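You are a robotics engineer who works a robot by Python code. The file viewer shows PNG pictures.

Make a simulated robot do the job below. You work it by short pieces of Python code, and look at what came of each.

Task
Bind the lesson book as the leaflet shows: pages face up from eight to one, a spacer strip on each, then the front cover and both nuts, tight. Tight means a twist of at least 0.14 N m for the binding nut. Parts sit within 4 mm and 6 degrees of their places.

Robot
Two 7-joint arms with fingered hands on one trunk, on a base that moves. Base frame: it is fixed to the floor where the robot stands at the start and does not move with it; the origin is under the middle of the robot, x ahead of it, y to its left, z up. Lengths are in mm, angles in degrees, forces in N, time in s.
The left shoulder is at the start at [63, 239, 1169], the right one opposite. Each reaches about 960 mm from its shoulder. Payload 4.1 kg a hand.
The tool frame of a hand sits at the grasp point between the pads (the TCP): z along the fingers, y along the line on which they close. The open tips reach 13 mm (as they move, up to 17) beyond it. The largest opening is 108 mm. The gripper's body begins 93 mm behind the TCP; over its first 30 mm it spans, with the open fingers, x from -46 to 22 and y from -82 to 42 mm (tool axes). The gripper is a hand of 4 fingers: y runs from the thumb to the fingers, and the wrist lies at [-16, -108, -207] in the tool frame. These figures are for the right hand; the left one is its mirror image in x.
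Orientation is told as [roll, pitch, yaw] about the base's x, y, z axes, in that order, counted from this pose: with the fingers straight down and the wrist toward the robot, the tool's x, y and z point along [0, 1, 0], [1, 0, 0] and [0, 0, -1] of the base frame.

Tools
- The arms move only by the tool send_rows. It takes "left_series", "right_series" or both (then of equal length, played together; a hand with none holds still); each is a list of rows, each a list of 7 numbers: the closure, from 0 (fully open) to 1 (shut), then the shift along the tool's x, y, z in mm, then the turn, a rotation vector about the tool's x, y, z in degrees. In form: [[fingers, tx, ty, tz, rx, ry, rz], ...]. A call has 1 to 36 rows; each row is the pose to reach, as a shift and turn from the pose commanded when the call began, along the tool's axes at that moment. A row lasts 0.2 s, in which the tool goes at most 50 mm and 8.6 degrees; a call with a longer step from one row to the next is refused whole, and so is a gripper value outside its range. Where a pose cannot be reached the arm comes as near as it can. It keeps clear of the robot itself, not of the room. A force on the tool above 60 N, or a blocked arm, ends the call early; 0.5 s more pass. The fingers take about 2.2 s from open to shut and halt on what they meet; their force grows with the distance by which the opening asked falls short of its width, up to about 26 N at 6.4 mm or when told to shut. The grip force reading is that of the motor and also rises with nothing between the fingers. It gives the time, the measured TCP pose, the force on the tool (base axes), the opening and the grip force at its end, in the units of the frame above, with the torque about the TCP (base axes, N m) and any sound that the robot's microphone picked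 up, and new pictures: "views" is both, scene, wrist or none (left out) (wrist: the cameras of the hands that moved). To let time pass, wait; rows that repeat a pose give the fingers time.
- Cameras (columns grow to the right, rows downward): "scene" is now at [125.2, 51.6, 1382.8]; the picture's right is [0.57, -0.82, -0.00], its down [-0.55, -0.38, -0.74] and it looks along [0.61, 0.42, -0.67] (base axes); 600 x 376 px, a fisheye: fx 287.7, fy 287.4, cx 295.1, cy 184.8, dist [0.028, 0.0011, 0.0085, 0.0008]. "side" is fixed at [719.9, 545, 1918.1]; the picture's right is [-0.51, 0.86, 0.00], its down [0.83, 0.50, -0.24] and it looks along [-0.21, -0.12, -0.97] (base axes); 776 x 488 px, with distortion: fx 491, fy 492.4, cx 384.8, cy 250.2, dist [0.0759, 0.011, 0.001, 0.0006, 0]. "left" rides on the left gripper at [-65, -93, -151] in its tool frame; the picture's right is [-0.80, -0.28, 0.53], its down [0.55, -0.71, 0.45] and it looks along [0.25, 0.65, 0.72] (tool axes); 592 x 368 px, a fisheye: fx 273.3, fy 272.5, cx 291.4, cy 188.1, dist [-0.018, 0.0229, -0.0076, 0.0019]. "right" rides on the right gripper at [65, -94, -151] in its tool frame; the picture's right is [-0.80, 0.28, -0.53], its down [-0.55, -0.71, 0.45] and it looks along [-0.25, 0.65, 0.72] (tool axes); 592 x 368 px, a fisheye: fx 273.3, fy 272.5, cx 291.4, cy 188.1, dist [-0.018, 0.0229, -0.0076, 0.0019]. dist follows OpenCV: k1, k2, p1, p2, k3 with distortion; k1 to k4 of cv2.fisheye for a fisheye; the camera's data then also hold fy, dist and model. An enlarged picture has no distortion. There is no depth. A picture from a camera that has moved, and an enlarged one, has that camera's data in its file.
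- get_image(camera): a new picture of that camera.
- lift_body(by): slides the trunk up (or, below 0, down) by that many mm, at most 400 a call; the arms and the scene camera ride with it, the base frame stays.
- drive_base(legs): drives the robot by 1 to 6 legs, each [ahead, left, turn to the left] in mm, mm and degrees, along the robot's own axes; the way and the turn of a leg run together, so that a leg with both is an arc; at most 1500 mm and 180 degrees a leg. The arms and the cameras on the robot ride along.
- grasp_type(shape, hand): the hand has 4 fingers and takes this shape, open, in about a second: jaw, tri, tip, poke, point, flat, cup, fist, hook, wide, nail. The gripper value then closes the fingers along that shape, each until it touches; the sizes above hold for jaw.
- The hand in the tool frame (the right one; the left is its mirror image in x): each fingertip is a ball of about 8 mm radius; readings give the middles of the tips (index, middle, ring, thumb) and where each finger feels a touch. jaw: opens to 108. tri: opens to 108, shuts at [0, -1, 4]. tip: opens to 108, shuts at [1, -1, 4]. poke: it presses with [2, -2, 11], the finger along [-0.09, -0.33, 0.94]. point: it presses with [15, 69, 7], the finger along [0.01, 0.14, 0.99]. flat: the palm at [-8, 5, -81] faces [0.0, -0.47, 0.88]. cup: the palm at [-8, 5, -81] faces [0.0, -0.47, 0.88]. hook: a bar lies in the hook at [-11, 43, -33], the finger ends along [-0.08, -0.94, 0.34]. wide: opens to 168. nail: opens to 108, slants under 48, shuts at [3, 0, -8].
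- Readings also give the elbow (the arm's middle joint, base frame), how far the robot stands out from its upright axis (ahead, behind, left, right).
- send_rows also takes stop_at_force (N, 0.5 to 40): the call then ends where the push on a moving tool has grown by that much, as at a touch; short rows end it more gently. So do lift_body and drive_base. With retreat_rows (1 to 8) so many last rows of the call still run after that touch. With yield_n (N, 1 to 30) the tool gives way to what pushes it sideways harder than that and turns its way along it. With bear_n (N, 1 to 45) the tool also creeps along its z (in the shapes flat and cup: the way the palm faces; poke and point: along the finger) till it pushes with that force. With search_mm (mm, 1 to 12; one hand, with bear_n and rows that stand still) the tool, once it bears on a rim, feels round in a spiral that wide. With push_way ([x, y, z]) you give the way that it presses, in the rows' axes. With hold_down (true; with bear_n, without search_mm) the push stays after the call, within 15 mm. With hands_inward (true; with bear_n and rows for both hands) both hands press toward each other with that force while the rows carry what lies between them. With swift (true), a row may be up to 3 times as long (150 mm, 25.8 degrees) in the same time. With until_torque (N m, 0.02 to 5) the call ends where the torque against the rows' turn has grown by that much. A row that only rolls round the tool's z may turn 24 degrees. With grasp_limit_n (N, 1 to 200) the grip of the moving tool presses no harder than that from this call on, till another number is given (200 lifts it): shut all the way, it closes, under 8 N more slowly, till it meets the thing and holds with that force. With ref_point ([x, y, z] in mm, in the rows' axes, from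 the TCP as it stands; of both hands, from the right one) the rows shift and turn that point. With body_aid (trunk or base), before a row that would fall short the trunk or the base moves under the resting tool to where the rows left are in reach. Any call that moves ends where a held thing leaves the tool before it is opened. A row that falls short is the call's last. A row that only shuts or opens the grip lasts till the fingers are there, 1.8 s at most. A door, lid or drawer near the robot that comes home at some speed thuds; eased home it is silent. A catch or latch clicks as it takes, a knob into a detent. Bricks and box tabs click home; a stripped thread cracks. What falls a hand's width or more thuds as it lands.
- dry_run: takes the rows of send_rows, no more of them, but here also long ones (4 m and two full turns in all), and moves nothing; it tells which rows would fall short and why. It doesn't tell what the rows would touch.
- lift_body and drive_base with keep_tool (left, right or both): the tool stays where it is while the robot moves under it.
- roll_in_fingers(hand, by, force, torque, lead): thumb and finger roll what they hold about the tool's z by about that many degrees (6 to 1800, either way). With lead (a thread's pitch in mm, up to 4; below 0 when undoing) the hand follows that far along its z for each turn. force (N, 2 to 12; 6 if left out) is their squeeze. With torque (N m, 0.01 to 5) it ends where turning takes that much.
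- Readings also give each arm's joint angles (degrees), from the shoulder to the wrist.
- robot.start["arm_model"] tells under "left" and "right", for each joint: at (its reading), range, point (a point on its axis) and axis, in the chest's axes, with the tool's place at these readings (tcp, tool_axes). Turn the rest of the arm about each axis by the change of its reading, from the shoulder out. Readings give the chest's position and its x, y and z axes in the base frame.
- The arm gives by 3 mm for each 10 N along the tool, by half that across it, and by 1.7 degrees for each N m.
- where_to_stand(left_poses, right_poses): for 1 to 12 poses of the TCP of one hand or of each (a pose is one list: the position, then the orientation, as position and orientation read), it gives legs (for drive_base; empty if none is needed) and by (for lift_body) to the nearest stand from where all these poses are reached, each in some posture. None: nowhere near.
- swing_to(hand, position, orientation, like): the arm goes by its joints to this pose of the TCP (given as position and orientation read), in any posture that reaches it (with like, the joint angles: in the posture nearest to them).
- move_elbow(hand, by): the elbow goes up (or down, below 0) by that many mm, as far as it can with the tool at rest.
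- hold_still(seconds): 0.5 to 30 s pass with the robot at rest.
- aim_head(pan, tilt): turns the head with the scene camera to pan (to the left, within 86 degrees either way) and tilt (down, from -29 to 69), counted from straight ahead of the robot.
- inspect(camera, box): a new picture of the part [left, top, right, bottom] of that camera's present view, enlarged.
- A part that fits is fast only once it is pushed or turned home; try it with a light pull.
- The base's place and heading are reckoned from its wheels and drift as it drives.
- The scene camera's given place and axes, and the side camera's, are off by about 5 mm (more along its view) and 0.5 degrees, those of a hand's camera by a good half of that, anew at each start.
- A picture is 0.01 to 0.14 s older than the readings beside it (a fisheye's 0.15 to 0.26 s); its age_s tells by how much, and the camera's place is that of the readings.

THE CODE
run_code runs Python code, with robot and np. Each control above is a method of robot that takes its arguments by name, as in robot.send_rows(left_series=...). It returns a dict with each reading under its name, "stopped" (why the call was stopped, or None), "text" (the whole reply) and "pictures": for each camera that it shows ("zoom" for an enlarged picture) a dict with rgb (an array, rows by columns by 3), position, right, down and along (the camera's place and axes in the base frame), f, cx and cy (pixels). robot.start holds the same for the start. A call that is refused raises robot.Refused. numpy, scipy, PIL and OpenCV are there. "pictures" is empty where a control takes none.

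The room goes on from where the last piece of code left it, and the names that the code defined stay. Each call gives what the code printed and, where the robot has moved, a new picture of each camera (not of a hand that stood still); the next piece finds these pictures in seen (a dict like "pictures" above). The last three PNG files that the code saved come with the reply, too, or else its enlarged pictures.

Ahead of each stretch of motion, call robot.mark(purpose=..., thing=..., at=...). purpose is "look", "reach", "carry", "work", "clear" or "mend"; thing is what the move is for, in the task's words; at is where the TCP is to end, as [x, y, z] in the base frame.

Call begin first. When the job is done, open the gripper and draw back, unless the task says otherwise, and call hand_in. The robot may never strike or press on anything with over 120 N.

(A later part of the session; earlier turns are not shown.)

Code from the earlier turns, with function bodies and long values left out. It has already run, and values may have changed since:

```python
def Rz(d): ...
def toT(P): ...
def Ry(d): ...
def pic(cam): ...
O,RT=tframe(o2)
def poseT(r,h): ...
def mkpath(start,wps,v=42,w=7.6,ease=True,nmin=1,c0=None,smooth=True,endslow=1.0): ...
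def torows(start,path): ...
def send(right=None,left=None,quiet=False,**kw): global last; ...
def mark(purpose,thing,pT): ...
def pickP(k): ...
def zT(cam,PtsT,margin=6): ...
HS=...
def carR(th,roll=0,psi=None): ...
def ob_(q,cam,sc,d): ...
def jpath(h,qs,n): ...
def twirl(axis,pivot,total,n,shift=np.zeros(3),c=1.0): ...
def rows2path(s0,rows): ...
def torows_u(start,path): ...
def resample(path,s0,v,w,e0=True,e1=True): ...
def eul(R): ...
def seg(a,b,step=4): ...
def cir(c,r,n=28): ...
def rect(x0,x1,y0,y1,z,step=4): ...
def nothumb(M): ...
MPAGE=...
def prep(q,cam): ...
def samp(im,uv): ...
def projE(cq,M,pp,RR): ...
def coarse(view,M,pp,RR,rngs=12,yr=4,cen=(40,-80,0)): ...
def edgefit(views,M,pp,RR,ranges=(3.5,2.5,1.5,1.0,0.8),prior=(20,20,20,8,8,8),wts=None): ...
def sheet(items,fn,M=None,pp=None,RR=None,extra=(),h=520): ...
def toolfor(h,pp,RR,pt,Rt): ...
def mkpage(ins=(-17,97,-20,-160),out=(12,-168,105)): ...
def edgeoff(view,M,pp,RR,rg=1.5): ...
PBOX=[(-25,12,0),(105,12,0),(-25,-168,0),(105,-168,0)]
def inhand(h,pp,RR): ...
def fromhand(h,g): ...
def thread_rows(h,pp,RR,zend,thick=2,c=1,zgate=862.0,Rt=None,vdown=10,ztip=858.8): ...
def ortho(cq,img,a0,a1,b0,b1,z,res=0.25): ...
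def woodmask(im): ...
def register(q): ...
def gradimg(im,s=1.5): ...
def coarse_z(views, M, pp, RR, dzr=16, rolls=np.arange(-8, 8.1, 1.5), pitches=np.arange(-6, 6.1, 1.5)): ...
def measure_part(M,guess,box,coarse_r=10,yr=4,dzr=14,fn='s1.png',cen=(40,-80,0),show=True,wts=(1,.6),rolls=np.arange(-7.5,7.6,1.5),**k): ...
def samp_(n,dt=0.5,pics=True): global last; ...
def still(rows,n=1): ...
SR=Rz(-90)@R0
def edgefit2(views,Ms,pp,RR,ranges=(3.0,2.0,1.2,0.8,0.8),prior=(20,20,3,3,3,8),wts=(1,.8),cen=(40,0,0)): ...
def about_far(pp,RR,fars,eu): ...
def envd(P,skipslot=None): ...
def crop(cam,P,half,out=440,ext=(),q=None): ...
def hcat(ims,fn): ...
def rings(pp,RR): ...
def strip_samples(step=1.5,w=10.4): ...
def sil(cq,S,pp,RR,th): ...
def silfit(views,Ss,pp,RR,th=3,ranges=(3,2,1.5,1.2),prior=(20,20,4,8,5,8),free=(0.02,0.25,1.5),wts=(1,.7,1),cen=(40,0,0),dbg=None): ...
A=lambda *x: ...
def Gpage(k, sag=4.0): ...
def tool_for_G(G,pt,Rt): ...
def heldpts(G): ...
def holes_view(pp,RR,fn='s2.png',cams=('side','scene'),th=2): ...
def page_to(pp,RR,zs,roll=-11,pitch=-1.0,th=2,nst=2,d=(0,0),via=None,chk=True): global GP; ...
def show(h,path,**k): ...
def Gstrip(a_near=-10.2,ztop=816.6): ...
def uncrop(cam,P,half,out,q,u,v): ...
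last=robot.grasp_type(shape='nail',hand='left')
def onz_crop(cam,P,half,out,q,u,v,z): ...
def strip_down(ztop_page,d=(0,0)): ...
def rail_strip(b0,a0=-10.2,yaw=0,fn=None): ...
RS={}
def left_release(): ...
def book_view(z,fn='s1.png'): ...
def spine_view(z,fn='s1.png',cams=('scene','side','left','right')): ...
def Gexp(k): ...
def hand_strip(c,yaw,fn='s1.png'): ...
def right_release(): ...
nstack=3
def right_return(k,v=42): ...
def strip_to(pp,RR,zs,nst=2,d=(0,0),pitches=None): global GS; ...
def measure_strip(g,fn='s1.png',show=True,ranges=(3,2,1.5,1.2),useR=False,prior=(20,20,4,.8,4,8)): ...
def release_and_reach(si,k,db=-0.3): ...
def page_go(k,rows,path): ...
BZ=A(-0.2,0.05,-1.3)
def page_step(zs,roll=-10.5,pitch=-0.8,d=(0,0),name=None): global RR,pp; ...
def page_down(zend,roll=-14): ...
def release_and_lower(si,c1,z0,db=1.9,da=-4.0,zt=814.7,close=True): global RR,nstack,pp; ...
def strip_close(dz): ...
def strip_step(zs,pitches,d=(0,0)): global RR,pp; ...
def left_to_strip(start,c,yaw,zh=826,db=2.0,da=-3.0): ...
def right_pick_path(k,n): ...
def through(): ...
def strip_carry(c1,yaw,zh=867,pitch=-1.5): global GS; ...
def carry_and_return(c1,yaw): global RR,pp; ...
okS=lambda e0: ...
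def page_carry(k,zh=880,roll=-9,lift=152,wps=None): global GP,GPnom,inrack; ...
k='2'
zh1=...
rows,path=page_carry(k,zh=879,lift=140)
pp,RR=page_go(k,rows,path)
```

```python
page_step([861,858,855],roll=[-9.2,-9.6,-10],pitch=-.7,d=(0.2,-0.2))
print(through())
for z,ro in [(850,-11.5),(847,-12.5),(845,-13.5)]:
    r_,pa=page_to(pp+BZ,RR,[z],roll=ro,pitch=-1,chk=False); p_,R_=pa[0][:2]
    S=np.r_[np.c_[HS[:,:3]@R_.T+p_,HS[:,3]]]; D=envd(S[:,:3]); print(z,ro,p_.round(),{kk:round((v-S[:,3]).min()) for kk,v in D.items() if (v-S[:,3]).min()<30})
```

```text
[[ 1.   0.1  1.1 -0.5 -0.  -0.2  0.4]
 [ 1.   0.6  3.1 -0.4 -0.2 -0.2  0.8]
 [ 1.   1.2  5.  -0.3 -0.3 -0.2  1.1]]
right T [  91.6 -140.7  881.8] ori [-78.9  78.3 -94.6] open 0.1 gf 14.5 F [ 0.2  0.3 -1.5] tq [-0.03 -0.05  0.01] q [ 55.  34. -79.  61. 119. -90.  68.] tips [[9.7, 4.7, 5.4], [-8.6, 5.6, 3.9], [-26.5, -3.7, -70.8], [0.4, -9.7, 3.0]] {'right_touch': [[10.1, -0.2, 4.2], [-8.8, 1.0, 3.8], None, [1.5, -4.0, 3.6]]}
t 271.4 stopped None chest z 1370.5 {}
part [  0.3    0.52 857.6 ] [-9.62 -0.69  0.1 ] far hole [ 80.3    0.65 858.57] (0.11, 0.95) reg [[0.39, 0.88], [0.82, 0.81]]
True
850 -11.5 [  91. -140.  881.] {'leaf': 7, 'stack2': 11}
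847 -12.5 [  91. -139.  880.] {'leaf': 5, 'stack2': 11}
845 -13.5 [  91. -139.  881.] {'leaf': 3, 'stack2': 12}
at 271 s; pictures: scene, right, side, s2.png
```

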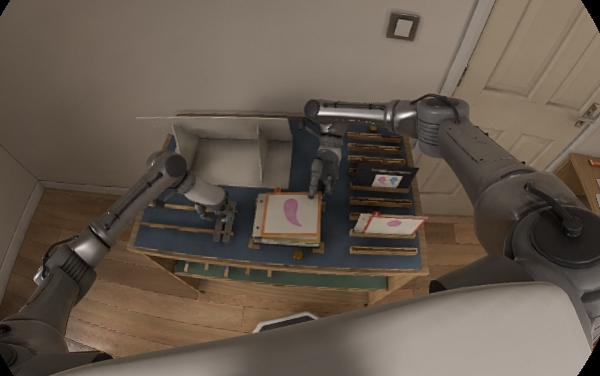

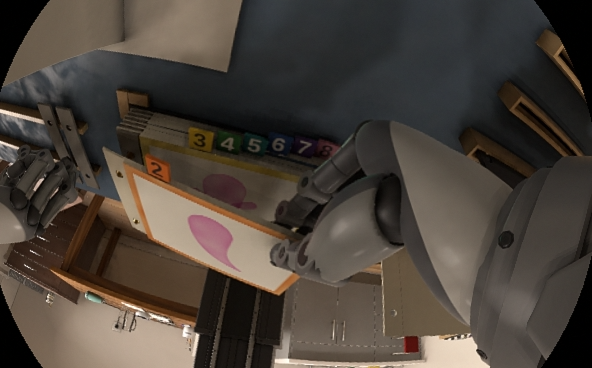

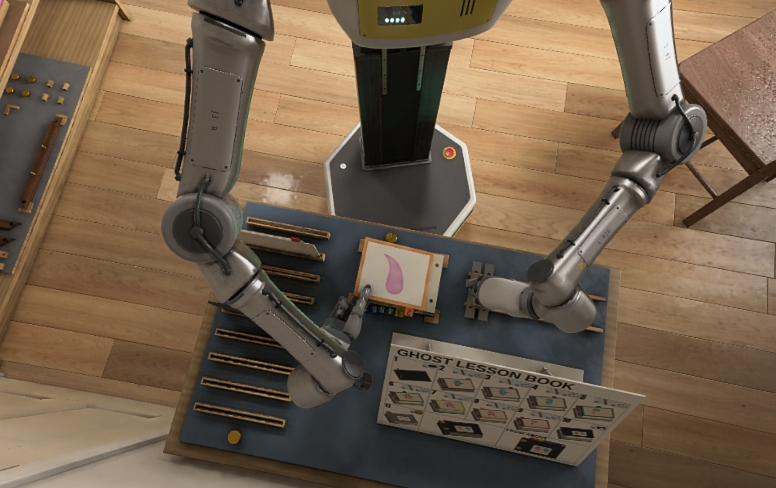

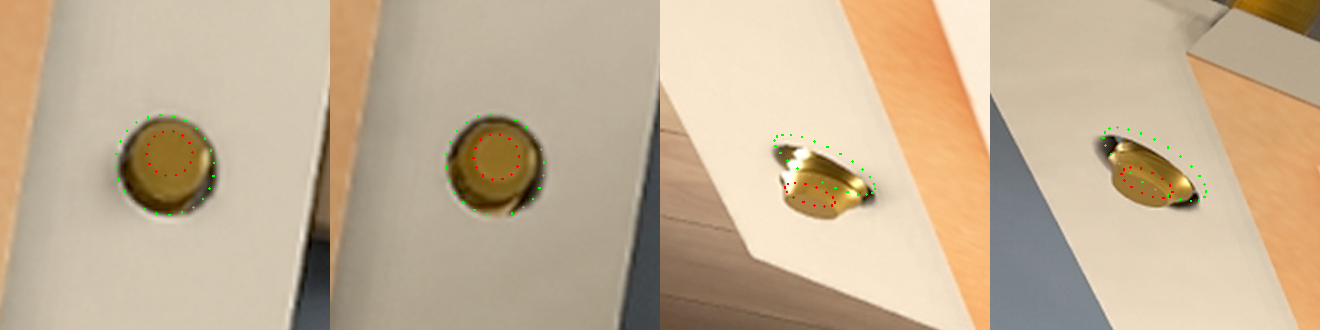

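```python
zh2=poseT(last,'left')[0][2]; c1=hand_strip(*RS[1]); print(zh1,zh2)
RS[1],im=rail_strip(122.6,a0=-10.7); RS[0],im2=rail_strip(93.1); hcat([im,im2],'s2.png')
```

```text
hand cam: centre [ 30.69 121.43 816.6 ] yaw 0.42 [(90, 0.09)] in tool [6.02 2.59 6.19]
823.2 823.5
rail strip centre [ 29.16 122.57 816.6 ] yaw 0.37 [(129, 0.2)]
rail strip centre [ 29.64  93.22 816.6 ] yaw -0.09 [(201, 0.16)]
at 271 s; pictures: s1.png, s2.png
```

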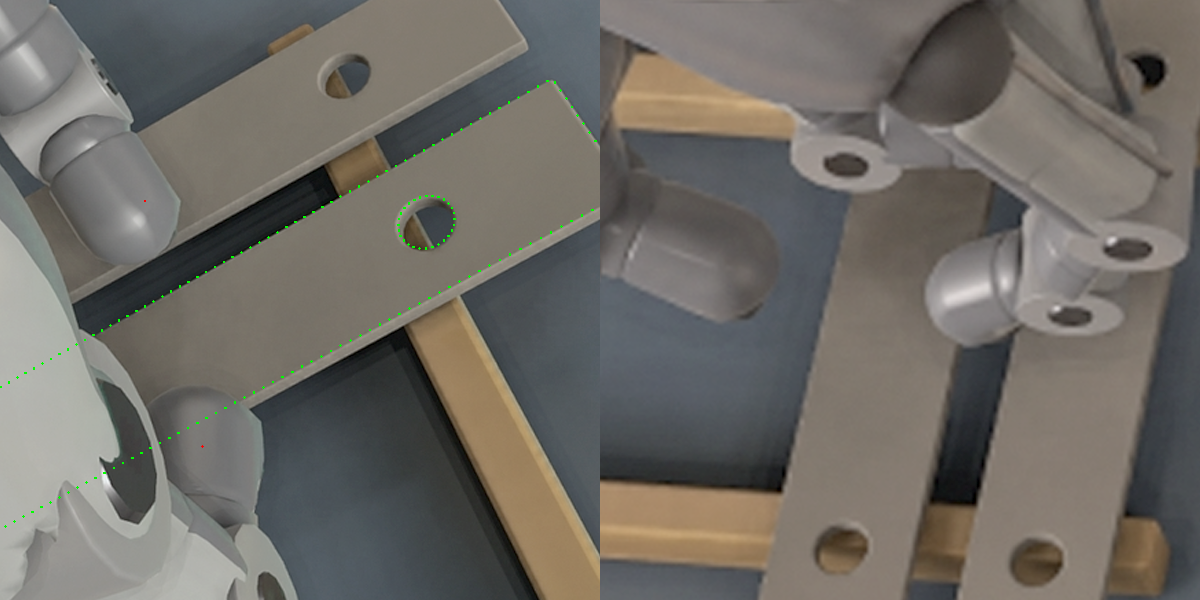

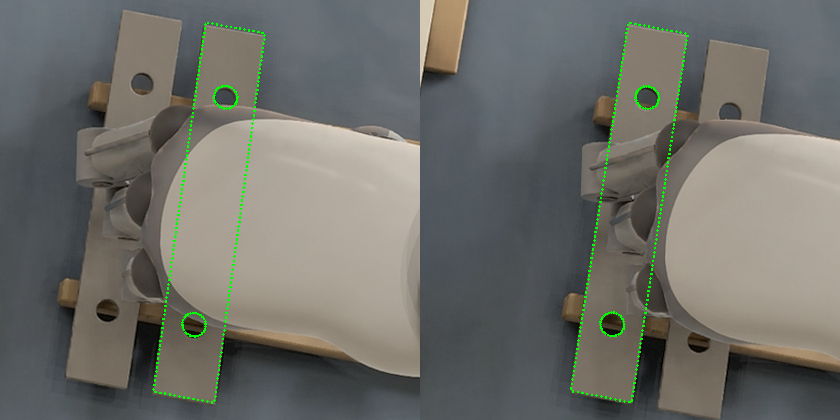

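```python
b=pic('left'); p,R=poseT(last,'left')
cp=toT(b['position']); Rc=RT.T@np.c_[b['right'],b['down'],b['along']]
print('cam in tool (this reading)',(R.T@(cp-p)).round(2),(R.T@Rc).round(3))
ptool=cp-R@A(-65,-93,-151); print('tool by camera',ptool.round(2),'reading',p.round(2))
dz=ptool[2]-823.3; ray=(c1-cp)/(c1-cp)[2]; c2=c1+ray*dz
print('in tool',(R.T@(c2-ptool)).round(2))
q=zT('left',[(0,90,816),(60,150,816),(0,150,816),(60,90,816),(30,120,850)],10)
tips=np.array(last['left_fingertips'])[[0,3]]@R.T+ptool
hcat([crop('left',c1-[10,10,0],32,700,[(tips,(255,0,0))],q)],'s1.png')
```

```text
cam in tool (this reading) [ -62.81  -94.3  -152.  ] [[-0.8   0.55  0.25]
 [-0.28 -0.7   0.65]
 [ 0.54  0.45  0.72]]
tool by camera [ 27.79 125.29 824.22] reading [ 25.49 123.99 823.5 ]
in tool [3.44 3.35 6.31]
at 271 s; pictures: s1.png
```

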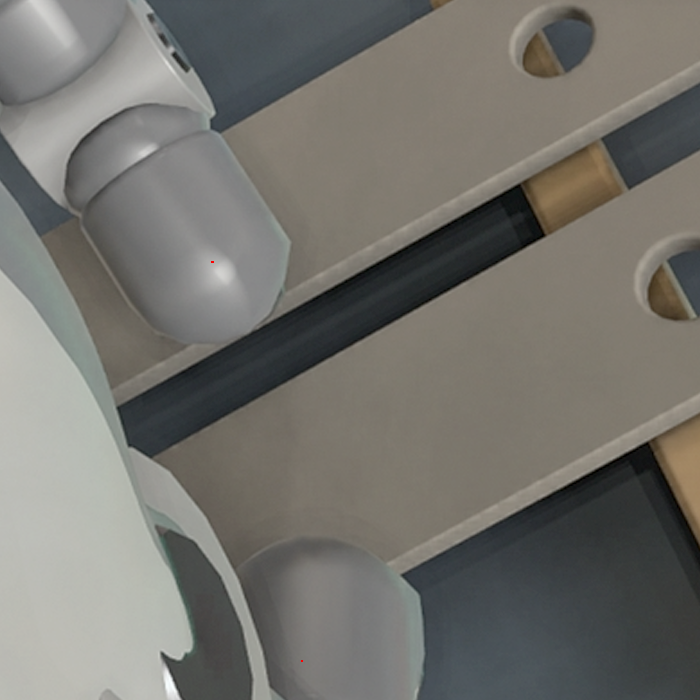

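```python
def right_release(c=.87,db=-3):
    sR=poseT(last,'right'); p,R=sR
    return sR,[(p,R,c+.02),(p+[3,0,0],R,c),(p+[14,db*.3,0],R,c),(p+[30,db*.7,1],R,c-.01),(p+[46,db,3],R,.85),(p+[54,db,8],R,.85)]
def release_and_lower2(si,d):
    global pp,RR,nstack
    nstack+=1
    sR,relR=right_release(*REL)
    sL=poseT(last,'left'); p,R=sL
    pathL=[(p+A(f*d[0],f*d[1],g*d[2]),R,.8) for f,g in ((.6,.1),(1,.35),(1,.7),(1,.93),(1,1),(1,1))]
    mark('clear','page '+k,relR[-1][0])
    send(right=torows(sR,relR),left=torows(sL,pathL))
    pp,RR=measure_part(MPAGE,(A(0,0.6,803.2+5*nstack),np.eye(3)),PBOX,4,2,dzr=4,rolls=np.arange(-3,3.1,.75),fn='s2.png')
    return hand_strip(*RS[si])
REL=(.88,-3)
c1=release_and_lower2(1,(0,0,-8.4))
```

```text
left T [ 26.1 124.6 814.6] ori [ -7.2   0.1 -89.9] open 22.6 gf 0.1 F [-0.7  0.5  2.8] tq [-0.02 -0.   -0.03] q [ 33.  32. -50.  87.  82. -75. -65.] tips [[-2.8, 19.2, -6.9], [10.0, -3.8, -50.9], [27.0, -7.7, -60.6], [0.4, -19.4, -9.0]] {'left_touch': [[-3.5, 23.2, -1.2], None, None, None]}
right T [ 143.8 -143.9  890.9] ori [-78.8  77.7 -94.5] open 13.8 gf 0.1 F [ 0.3 -0.2 -0.1] tq [0.   0.   0.04] q [  58.   26.  -76.   38.  117. -100.   58.] tips [[10.7, 15.2, 5.2], [-9.8, 16.2, 4.5], [-27.1, -7.9, -59.9], [0.0, -16.0, 2.5]] {}
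t 274.7 stopped None chest z 1370.5 {}
part [  0.35  -0.11 837.94] [ 0.12 -0.05  1.18] far hole [ 80.33   1.53 838.01] (0.1, 0.91) reg [[0.28, 0.51], [0.67, 0.48]]
hand cam: centre [ 27.82 121.2  816.6 ] yaw 1.14 [(96, 0.12)] in tool [ 1.41  3.42 -2.2 ]
at 275 s; pictures: scene, right, left, side, s2.png, s1.png
```

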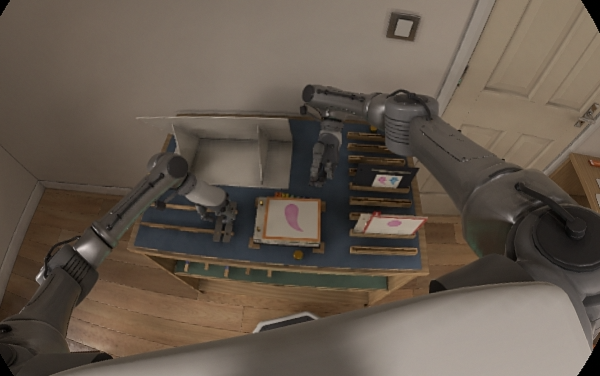

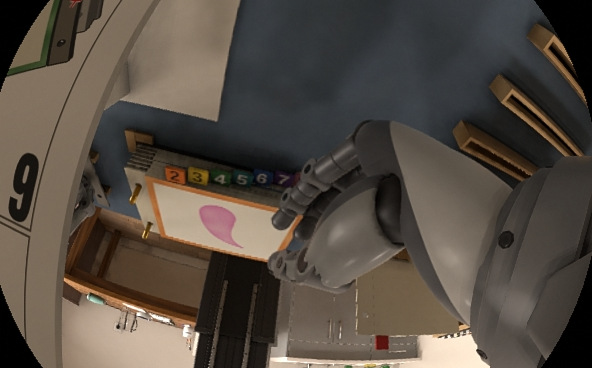

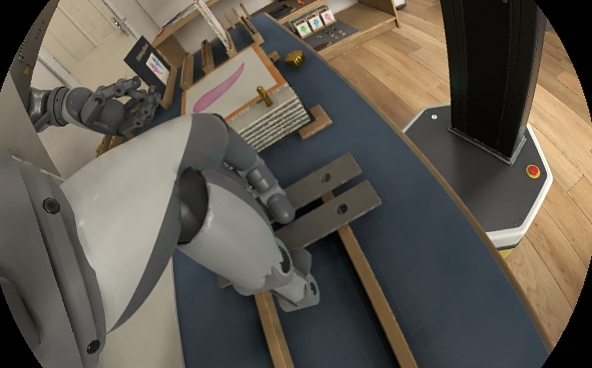

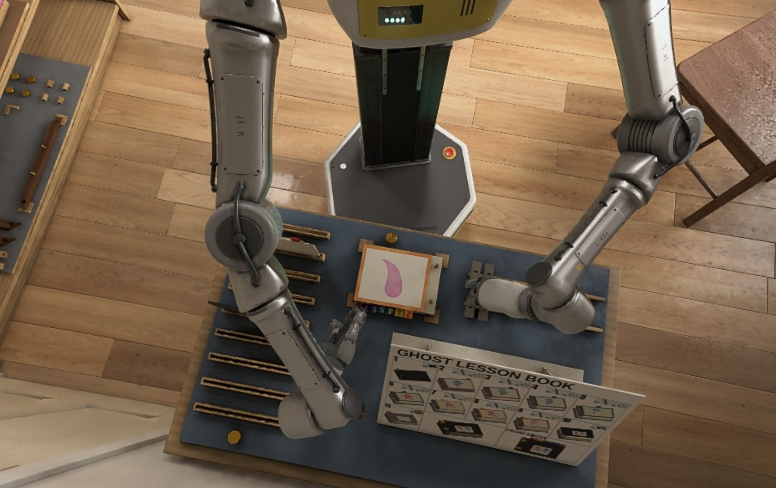

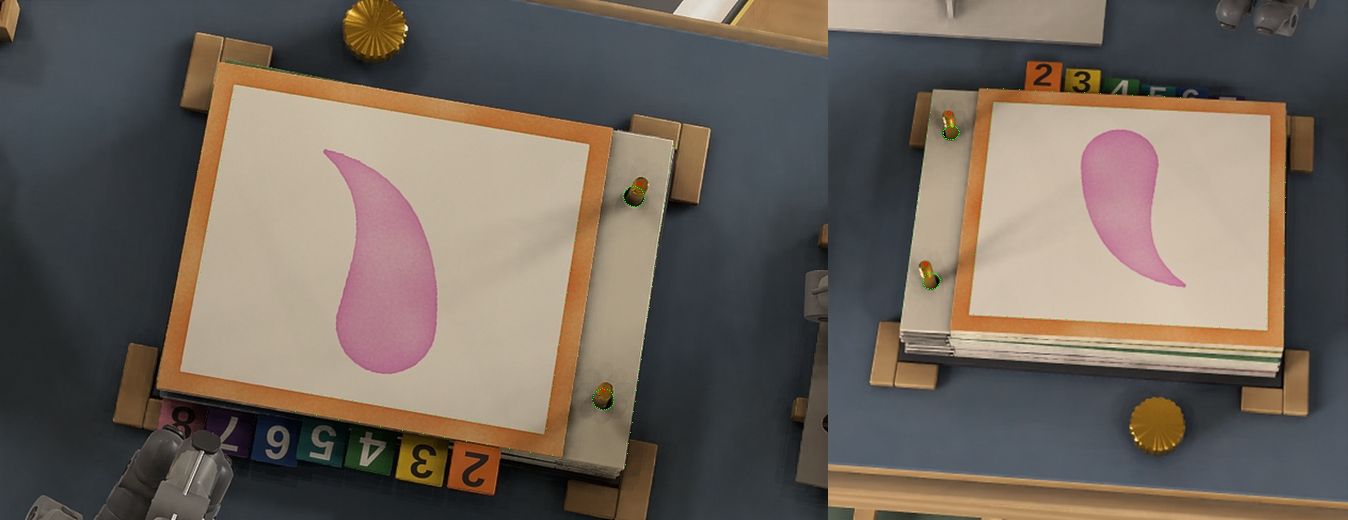

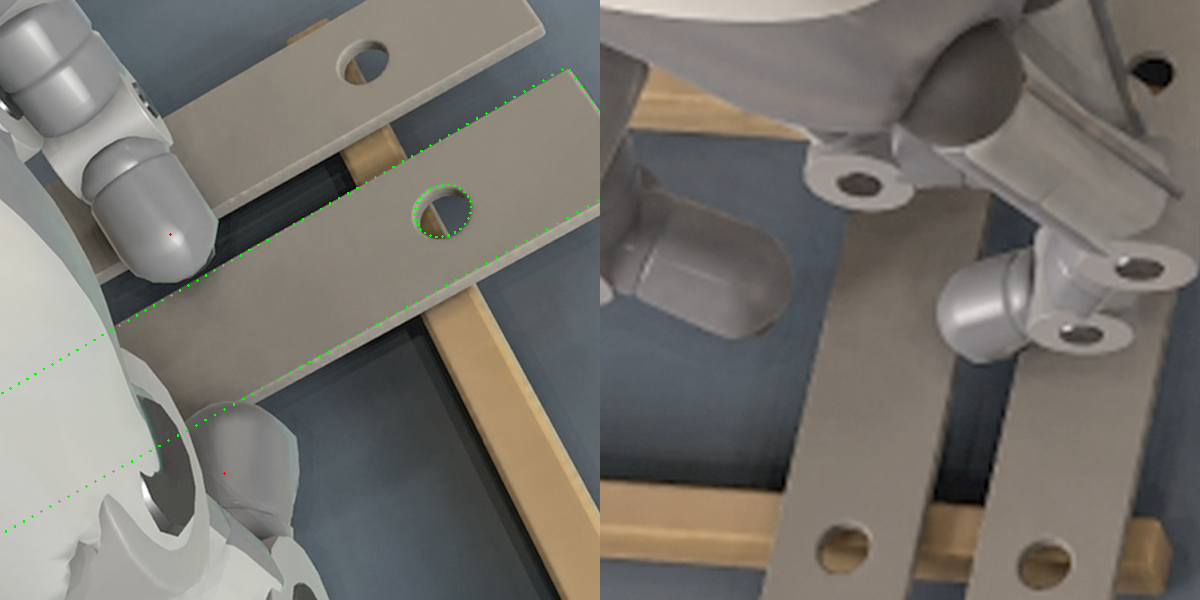

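```python
strip_close(0)
c1=hand_strip(*RS[1])
PSI=24
k='1'; sR,ret=right_return(k); show('right',ret+[(pickP(k),carR(0),.78)]); print(robot.dry_run(right_series=torows(sR,ret+[(pickP(k),carR(0),.78)]))['text'][:30])
```

```text
left T [ 26.3 124.9 814.7] ori [ -7.2   0.2 -89.9] open 13.0 gf 5.1 F [0.3 1.1 1.9] tq [ 0.02 -0.05 -0.05] q [ 33.  32. -50.  87.  82. -75. -65.] tips [[-2.4, 14.1, -7.0], [9.3, -4.1, -57.4], [27.0, -8.6, -64.5], [-0.8, -16.3, -8.3]] {'left_touch': [[1.6, 10.3, -0.8], None, None, [4.4, -9.8, -0.1]]}
t 276.0 stopped None chest z 1370.5 {}
hand cam: centre [ 27.47 125.9  816.6 ] yaw -1.5 [(89, 0.08)] in tool [ 0.89 -1.04 -2.02]
0 [ 144 -143 904] [ 57 31 -75 48 119 -96 64] hand 49 ('pgC', 11) held 99 
1 [ 140 -149 932] [ 56 41 -73 65 120 -89 72] hand 37 ('pgC', 11) held 99 
2 [ 134 -173 963] [ 55 50 -71 79 120 -84 74] hand 19 ('pgC', 11) held 99 
3 [ 126 -206 985] [ 54 58 -70 90 117 -80 75] hand 31 ('pgC', 11) held 99 
4 [ 117 -243 999] [ 52 66 -69 99 114 -76 75] hand 41 ('pgC', 6) held 99 
5 [ 106 -279 1002] [ 49 73 -68 108 109 -70 74] hand 50 ('pgC', 6) held 99 
6 [ 96 -311 1003] [ 45 81 -68 115 104 -63 73] hand 60 ('pgC', 6) held 99 
7 [ 85 -340 1004] [ 41 87 -67 122 97 -55 72] hand 70 ('pgC', 6) held 99 
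8 [ 75 -364 1005] [ 36 93 -67 128 89 -46 74] hand 72 ('pg1', 1) held 99 
9 [ 65 -381 1005] [ 30 99 -68 133 77 -37 78] hand 67 ('pg1', 1) held 99 
10 [ 55 -396 1003] [ 23 103 -69 136 57 -28 89] hand 60 ('pg1', 1) held 99 
11 [ 44 -408 999] [ 11 105 -67 136 26 -20 110] hand 53 ('pg1', 1) held 99 
12 [ 35 -417 992] [ -3 106 -60 131 -12 -17 140] hand 44 ('pg1', 1) held 99 
13 [ 27 -421 984] [-16 104 -51 128 -36 -21 158] hand 35 ('pg1', 1) held 99 
14 [ 24 -419 973] [-22 100 -46 128 -43 -26 159] hand 25 ('pg1', 1) held 99 
15 [ 22 -417 965] [-27 95 -41 127 -45 -28 156] hand 17 ('pg1', 1) held 99 
16 [ 22 -417 917] [-26 85 -41 121 -42 -26 145] hand -6 ('pg1', 0) held 99 

every row is in reach
right fi
at 276 s; pictures: scene, left, side, s1.png
```

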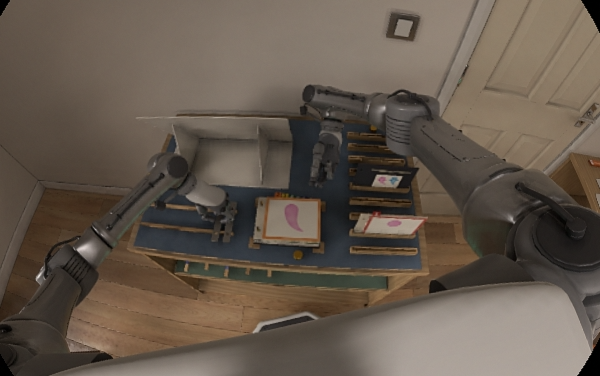

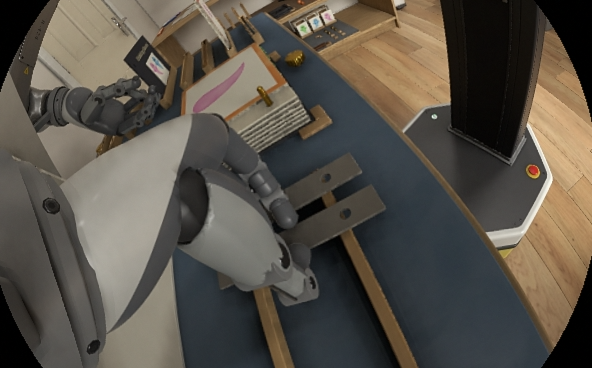

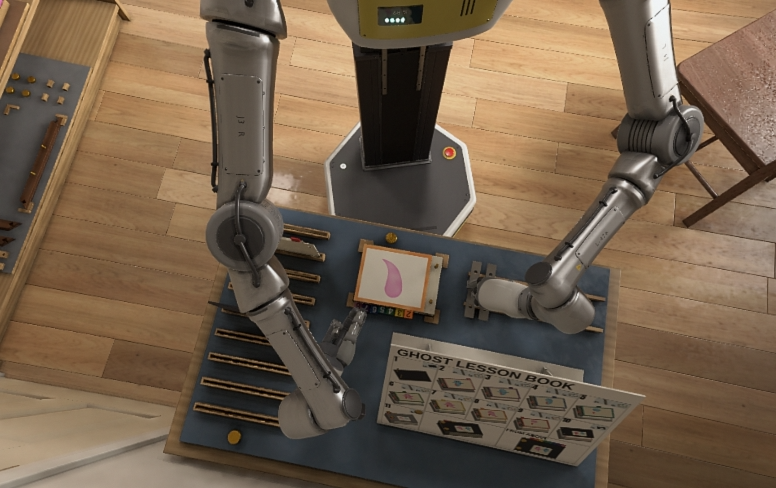

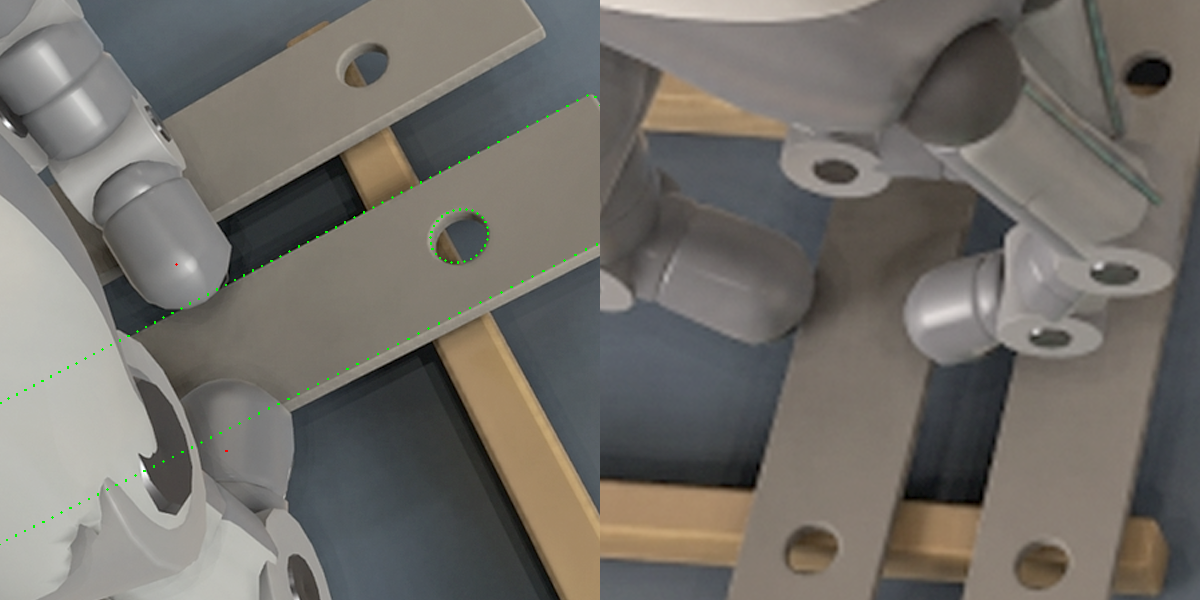

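```python
PSI=22; sR,ret=right_return(k); print(robot.dry_run(right_series=torows(sR,ret+[(pickP(k),carR(0),.78)]))['text'][:30])
p,R=poseT(last,'left'); sL,pathL=strip_carry(p+R@A(1.8,0.2,-1.3),-1.4); show('left',pathL)
carry_and_return(p+R@A(1.8,0.2,-1.3),-1.4)
```

```text
every row is in reach
right fi
0 [ 26 125 818] [ 34 32 -51 87 83 -74 -65] hand 2 ('table', 1) held 99 
1 [ 26 125 823] [ 34 33 -51 88 83 -74 -64] hand 7 ('table', 1) held 99 
2 [ 26 125 831] [ 35 34 -52 89 84 -74 -63] hand 15 ('table', 1) held 99 
3 [ 27 118 840] [ 36 34 -53 91 84 -73 -61] hand 24 ('table', 1) held 99 
4 [ 28 104 854] [ 37 34 -53 93 84 -73 -58] hand 38 ('table', 1) held 99 
5 [ 30 84 865] [ 38 34 -55 95 84 -72 -54] hand 50 ('table', 1) held 99 
6 [ 34 63 873] [ 39 32 -56 96 83 -72 -51] hand 44 ('stack2', 1) held 99 
7 [ 36 41 877] [ 40 31 -57 96 83 -71 -47] hand 30 ('stack2', 1) held 99 
8 [ 37 18 873] [ 41 29 -59 96 81 -70 -45] hand 16 ('posts', 0) held 99 
9 [ 37  6 868] [ 41 28 -60 95 80 -69 -45] hand 12 ('posts', 0) held 99 
10 [ 37  1 866] [ 42 27 -61 95 80 -68 -44] hand 11 ('stack2', 1) held 99 

left T [ 36.6  -0.6 865.5] ori [ -8.8   0.4 -88.5] open 12.9 gf 5.4 F [-0.3  0.  -0.7] tq [ 0.   -0.02 -0.02] q [ 37.  23. -54.  95.  75. -75. -45.] tips [[-3.3, 14.5, -6.7], [8.7, -3.4, -60.6], [26.4, -5.0, -69.4], [-1.3, -15.2, -8.9]] {'left_touch': [[2.2, 13.5, 0.9], None, None, [3.5, -7.9, -1.8]]}
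right T [  22.7 -418.9  964. ] ori [22.4  0.2 -0.2] open 23.7 gf 0.1 F [ 0.8  0.  -0.1] tq [-0.01 -0.01  0.01] q [ -6. 100. -65. 128. -48. -33. 162.] tips [[9.6, 21.0, 5.1], [-9.1, 21.6, 4.4], [-27.1, -7.9, -59.9], [-1.1, -21.9, 2.6]] {}
t 280.5 stopped None chest z 1367.6 {}
strip [ -0.79  -0.66 865.49] [ 0.47 -2.15 -1.1 ] far hole [ 79.14  -2.2  868.5 ] [(68, 0.14), (88, 0.19), (70, 0.05)] offs [[-0.0, 0.1, 0.0], [-0.9, -1.4, 0.8]]
at 280 s; pictures: scene, right, left, side, s1.png
```

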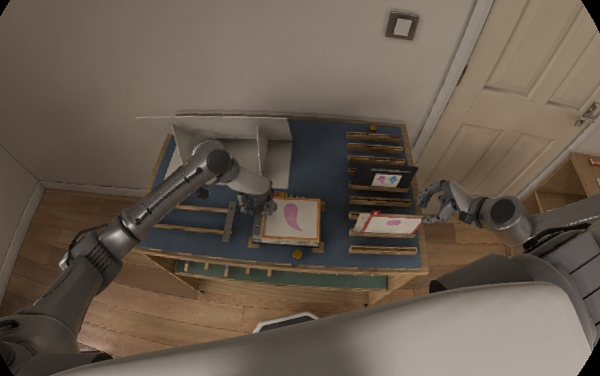

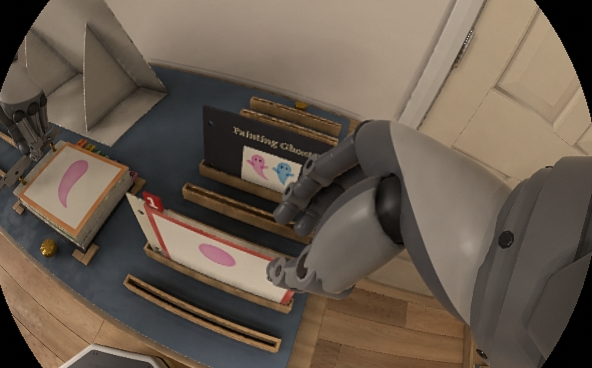

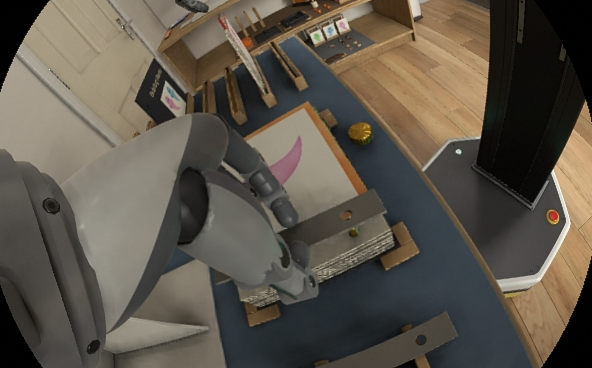

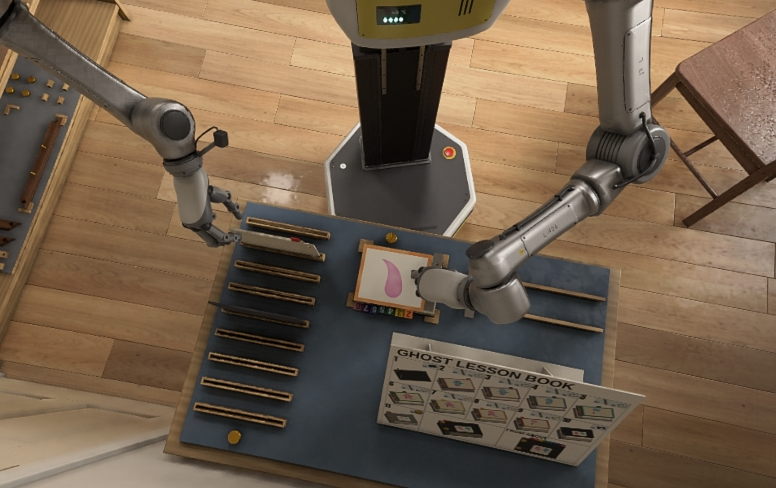

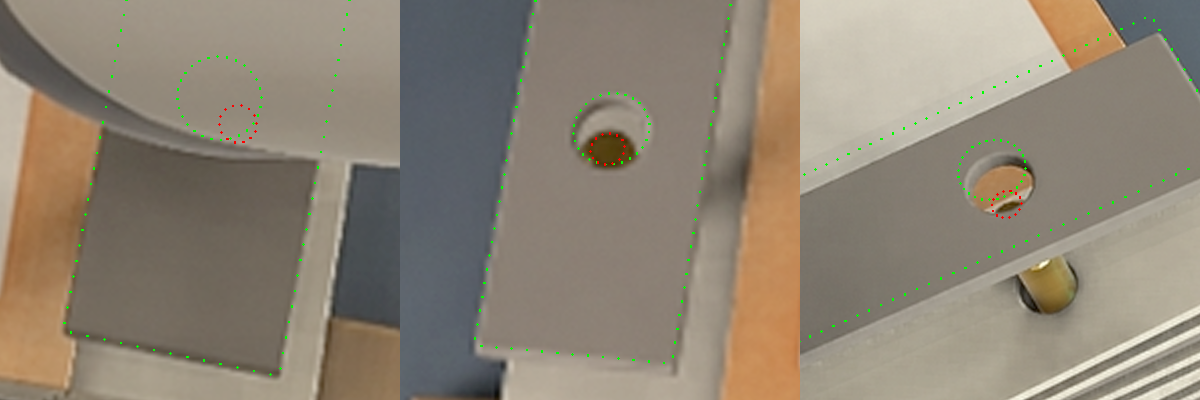

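```python
strip_step([864.3,861.3],[-1.5,-1.2],d=(0.3,-0.3))
```

```text
[[ 1.    1.03 -1.64  1.49 -0.15 -0.66 -1.09]
 [ 1.    1.52 -1.62  4.65 -0.13 -0.96 -1.09]]
left T [ 39.2   2.6 861.1] ori [ -9.8   0.3 -87.2] open 13.5 gf 5.3 F [0.  0.1 0.2] tq [-0.02  0.02  0.  ] q [ 37.  23. -53.  94.  76. -75. -45.] tips [[-2.0, 14.8, -7.3], [8.7, -3.4, -60.6], [26.4, -5.0, -69.4], [-1.3, -15.2, -8.9]] {'left_touch': [[2.2, 10.6, 0.2], None, None, [3.9, -9.5, -0.8]]}
t 281.3 stopped None chest z 1367.6 {}
strip [  1.48  -0.87 863.37] [ 0.74 -2.49  2.33] far hole [ 81.34   2.38 866.84] [(53, 0.09), (65, 0.14), (75, 0.17)] offs [[0.0, 0.2, 0.0], [-1.6, -1.0, -0.2]]
at 281 s; pictures: scene, left, side, s1.png
```

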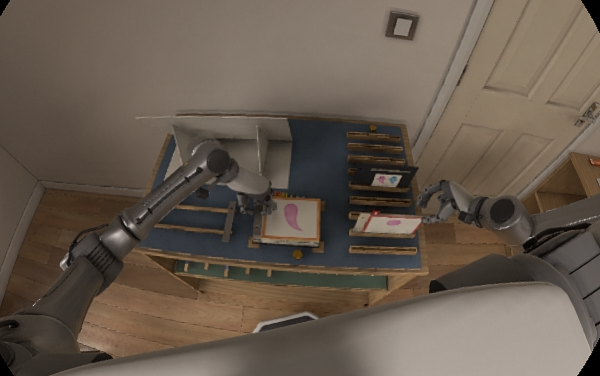

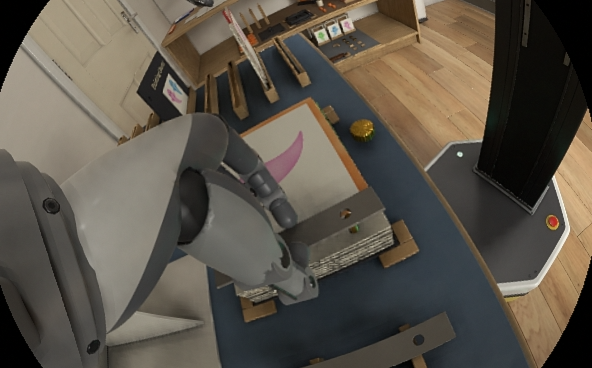

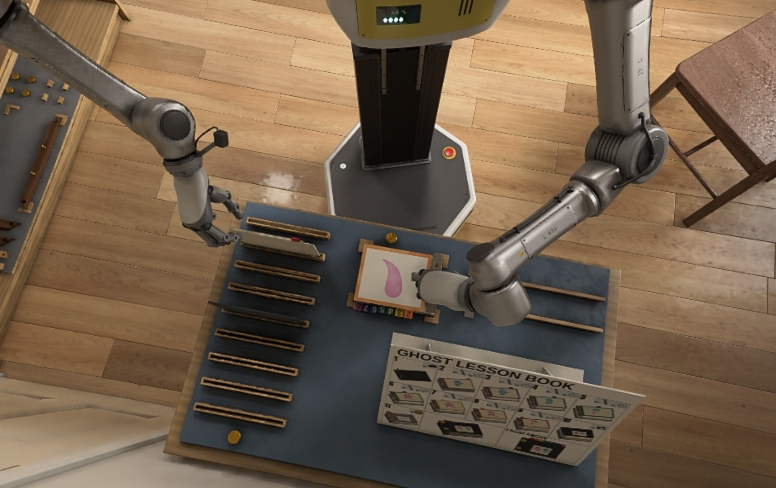

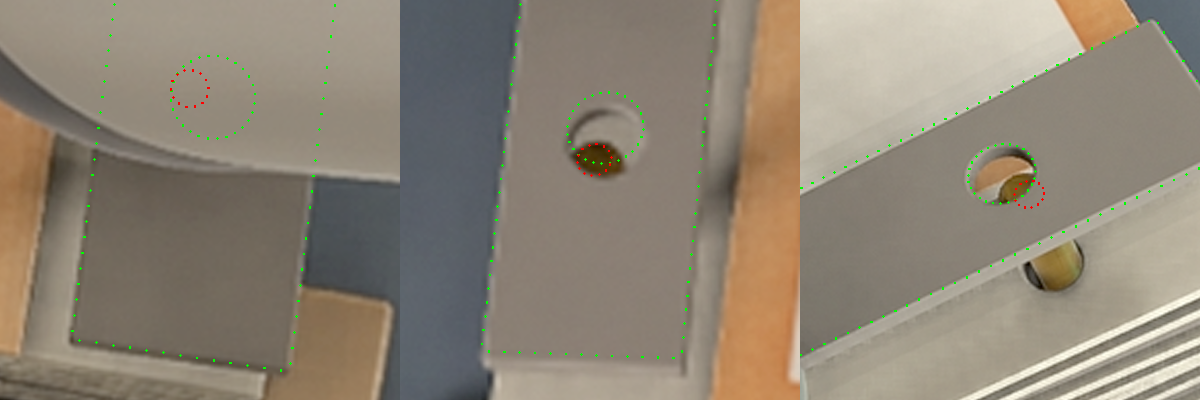

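```python
strip_step([864.2,863.2],[-2.3,-2.3],d=(0.3,-0.3))
```

```text
[[ 1.   -1.52  0.32 -0.46  0.4  -0.18  2.29]
 [ 1.   -1.35  0.32  0.53  0.4  -0.18  2.29]]
left T [ 36.8   1.5 860.7] ori [ -9.9   0.4 -89.6] open 13.5 gf 4.9 F [ 0.7  0.1 -0.5] tq [-0.04  0.01 -0.03] q [ 37.  23. -54.  93.  77. -76. -47.] tips [[-2.0, 14.8, -7.3], [8.7, -3.4, -60.6], [26.4, -5.0, -69.4], [-1.3, -15.2, -8.9]] {'left_touch': [[2.5, 11.6, 0.0], None, None, [3.8, -10.3, -1.3]]}
t 282.2 stopped None chest z 1367.6 {}
strip [ -0.77   0.12 861.14] [ 1.05 -3.41 -0.08] far hole [ 79.09   0.01 865.9 ] [(60, 0.11), (74, 0.15), (87, 0.16)] offs [[0.1, -0.2, -0.0], [-2.3, -0.4, -0.2]]
at 282 s; pictures: scene, side, s1.png
```

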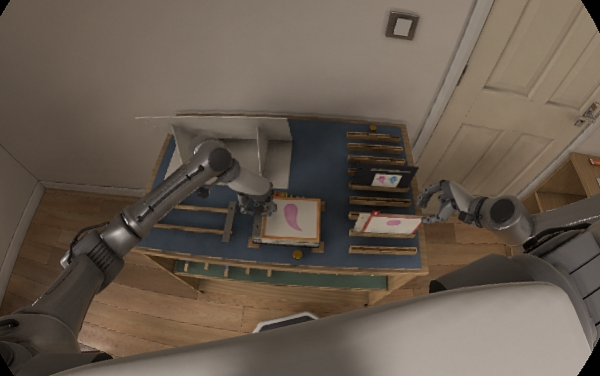

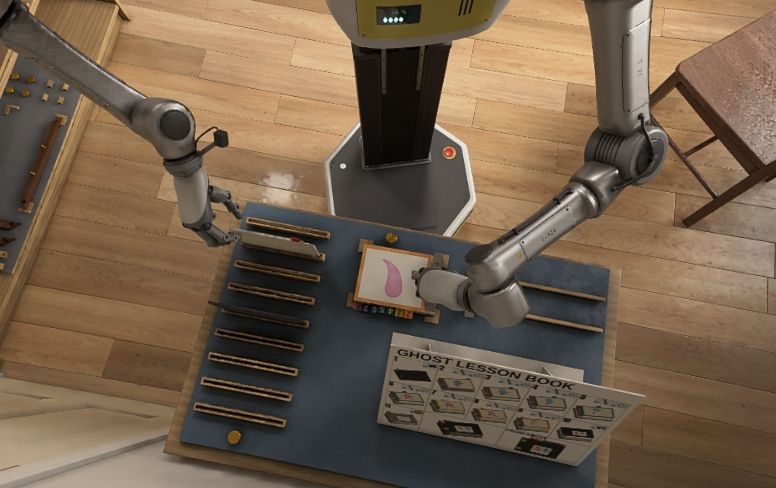

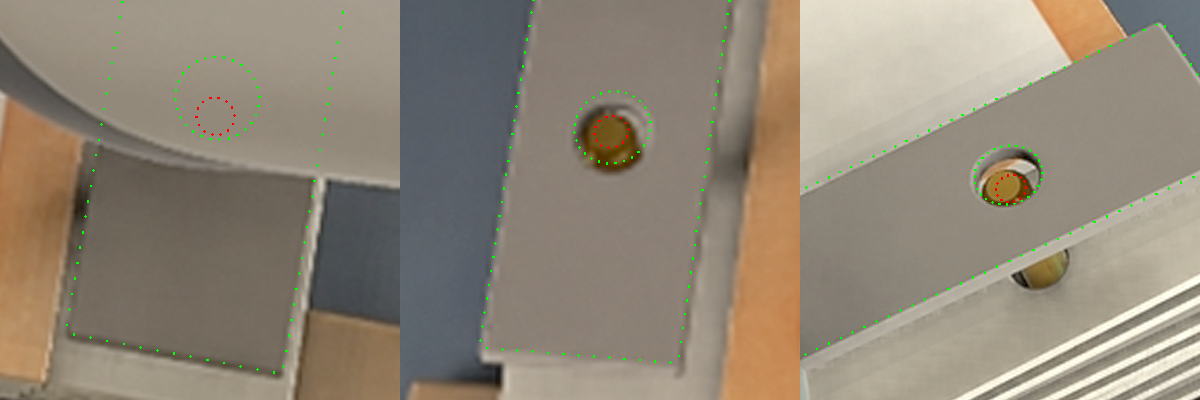

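```python
e0=eul(RR)[1]
strip_step([859.5,855.5,852],[e0+.5]*3,d=(0.25,0.0)); print(okS(e0))
```

```text
[[ 1.    1.02 -0.49  1.82 -0.01 -0.5  -0.08]
 [ 1.    1.71 -0.46  5.76 -0.01 -0.5  -0.08]
 [ 1.    2.31 -0.43  9.21 -0.01 -0.5  -0.08]]
left T [ 36.7   1.9 850.6] ori [-10.5   0.3 -89.5] open 13.5 gf 4.8 F [ 0.5  0.7 -0.2] tq [0.   0.   0.07] q [ 37.  22. -54.  91.  77. -76. -48.] tips [[-2.0, 14.8, -7.3], [8.7, -3.4, -60.6], [26.4, -5.0, -69.4], [-1.3, -15.2, -8.9]] {'left_touch': [[2.7, 11.3, -0.2], None, None, [3.7, -9.2, -1.1]]}
t 283.3 stopped None chest z 1367.6 {}
strip [ -0.17   0.72 853.68] [ 1.02 -1.59 -0.02] far hole [ 79.8    0.69 855.9 ] [(49, 0.13), (59, 0.14), (26, 0.04)] offs [[0.0, 0.1, 0.0], [-0.3, 0.0, -0.5]]
True
at 283 s; pictures: scene, left, side, s1.png
```

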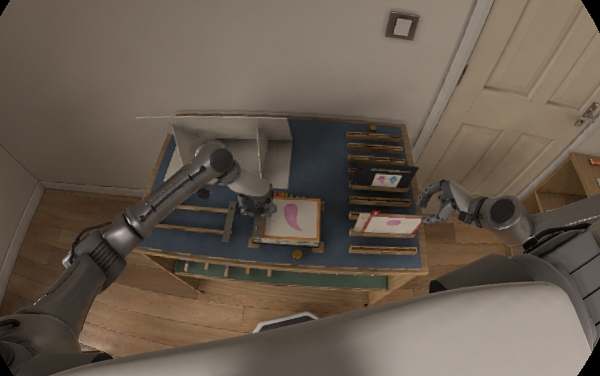

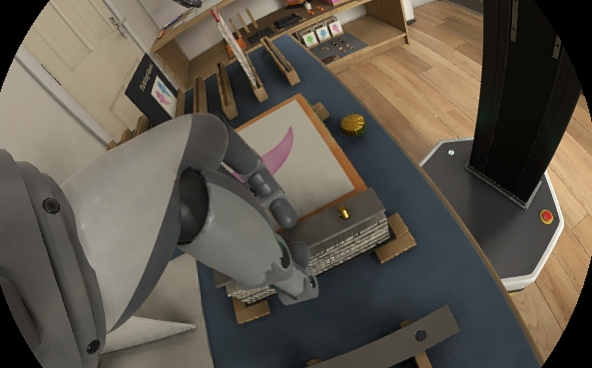

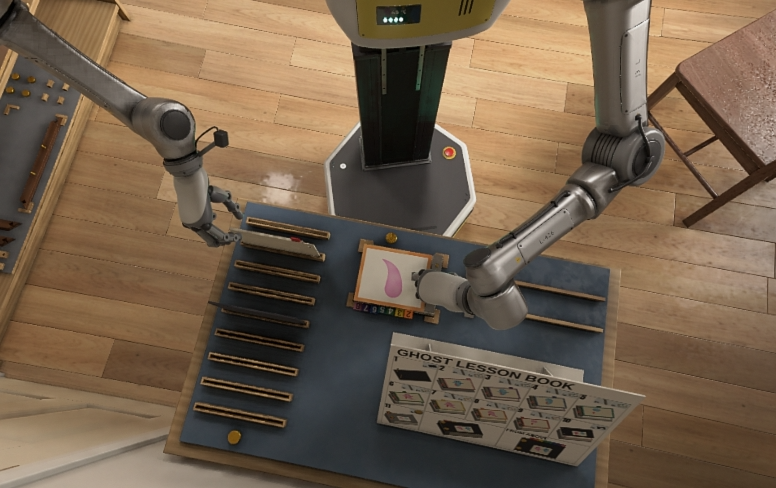

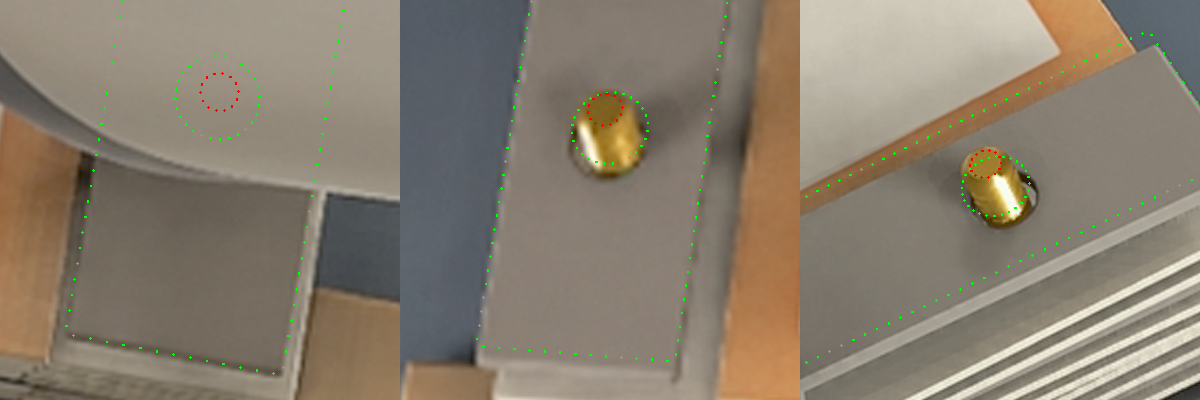

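```python
p,R=poseT(last,'left'); pe=A(p[0]+0.1,p[1]+0.5,845); mark('carry','spacer strip',pe)
send(left=torows((p,R),[(A(pe[0],pe[1],z),R,1) for z in (847.5,845)]))
sL=poseT(last,'left'); rel=left_release(); send(left=torows(sL,rel),quiet=True)
sL=poseT(last,'left'); p,R=sL; c,yaw=RS[0]; Rn=Rz(yaw)@Ry(7)@SR; tgt=A(c[0]-3,c[1]-1,824)
pathL=mkpath(sL,[(A(35,p[1]+6,862),R,.76),(A(31,52,864),Rn,.79),(tgt+[0,-4,20],Rn,.8),(tgt,Rn,.8)],c0=.74,v=26,endslow=.7)
show('left',pathL)
sR,pathR=right_pick_path(k,len(pathL)+1)
mark('reach','page 1',pickP(k))
send(left=still(torows(sL,pathL),1),right=torows(sR,pathR)); zh1=poseT(last,'left')[0][2]
spine_view(841.2,cams=('scene','side','right'))
```

```text
left T [ 38.1   3.4 845.1] ori [-10.4   0.3 -89.6] open 13.2 gf 5.3 F [-0.2 -0.5  1.3] tq [-0.02  0.03  0.03] q [ 37.  22. -54.  90.  77. -76. -49.] tips [[-2.0, 14.8, -7.3], [8.7, -3.4, -60.6], [26.4, -5.0, -69.4], [-1.2, -16.1, -9.2]] {'left_touch': [[2.1, 10.6, 0.0], None, None, [4.5, -10.3, -1.2]]}
t 284.2 stopped None chest z 1367.6 {}
0 [ 35  7 862] [ 38 24 -55 93 78 -76 -47] hand 7 ('stack2', 1) held 99 
1 [ 33 26 863] [ 38 27 -55 94 80 -74 -49] hand 11 ('stack2', 1) held 99 
2 [ 31 49 864] [ 37 30 -54 96 81 -73 -52] hand 27 ('stack2', 1) held 99 
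3 [ 29 71 859] [ 37 32 -55 95 83 -72 -54] hand 40 ('stack2', 4) held 99 
4 [ 27 88 844] [ 37 33 -55 93 84 -71 -58] hand 29 ('table', 1) held 99 
5 [ 27 92 830] [ 37 33 -56 90 84 -70 -60] hand 15 ('table', 1) held 99 
6 [ 27 92 824] [ 37 33 -57 89 84 -70 -60] hand 9 ('table', 1) held 99 

left T [ 26.7  90.8 822.1] ori [ -7.    0.  -90.1] open 23.0 gf 0.1 F [-0.1 -0.4  0. ] tq [-0.    0.02  0.01] q [ 34.  30. -51.  90.  80. -74. -60.] tips [[-2.3, 18.2, -7.0], [9.1, -3.8, -51.1], [26.7, -8.5, -60.4], [0.0, -20.2, -9.0]] {}
right T [  22.6 -414.7  916.7] ori [22.1 -0.3  0.4] open 0.0 gf 15.3 F [-0.7 -0.2  0.2] tq [ 0.    0.   -0.03] q [ -6.  92. -65. 122. -48. -33. 158.] tips [[10.2, 6.1, 5.6], [-10.0, 6.2, 4.2], [-27.8, -7.1, -65.4], [0.6, -9.5, 3.3]] {'right_touch': [[9.7, 1.1, 5.6], [-10.3, 0.6, 4.1], None, [1.1, -3.8, 3.0]]}
t 289.4 stopped None chest z 1367.6 {}
at 289 s; pictures: scene, right, left, side, s1.png, s2.png
```

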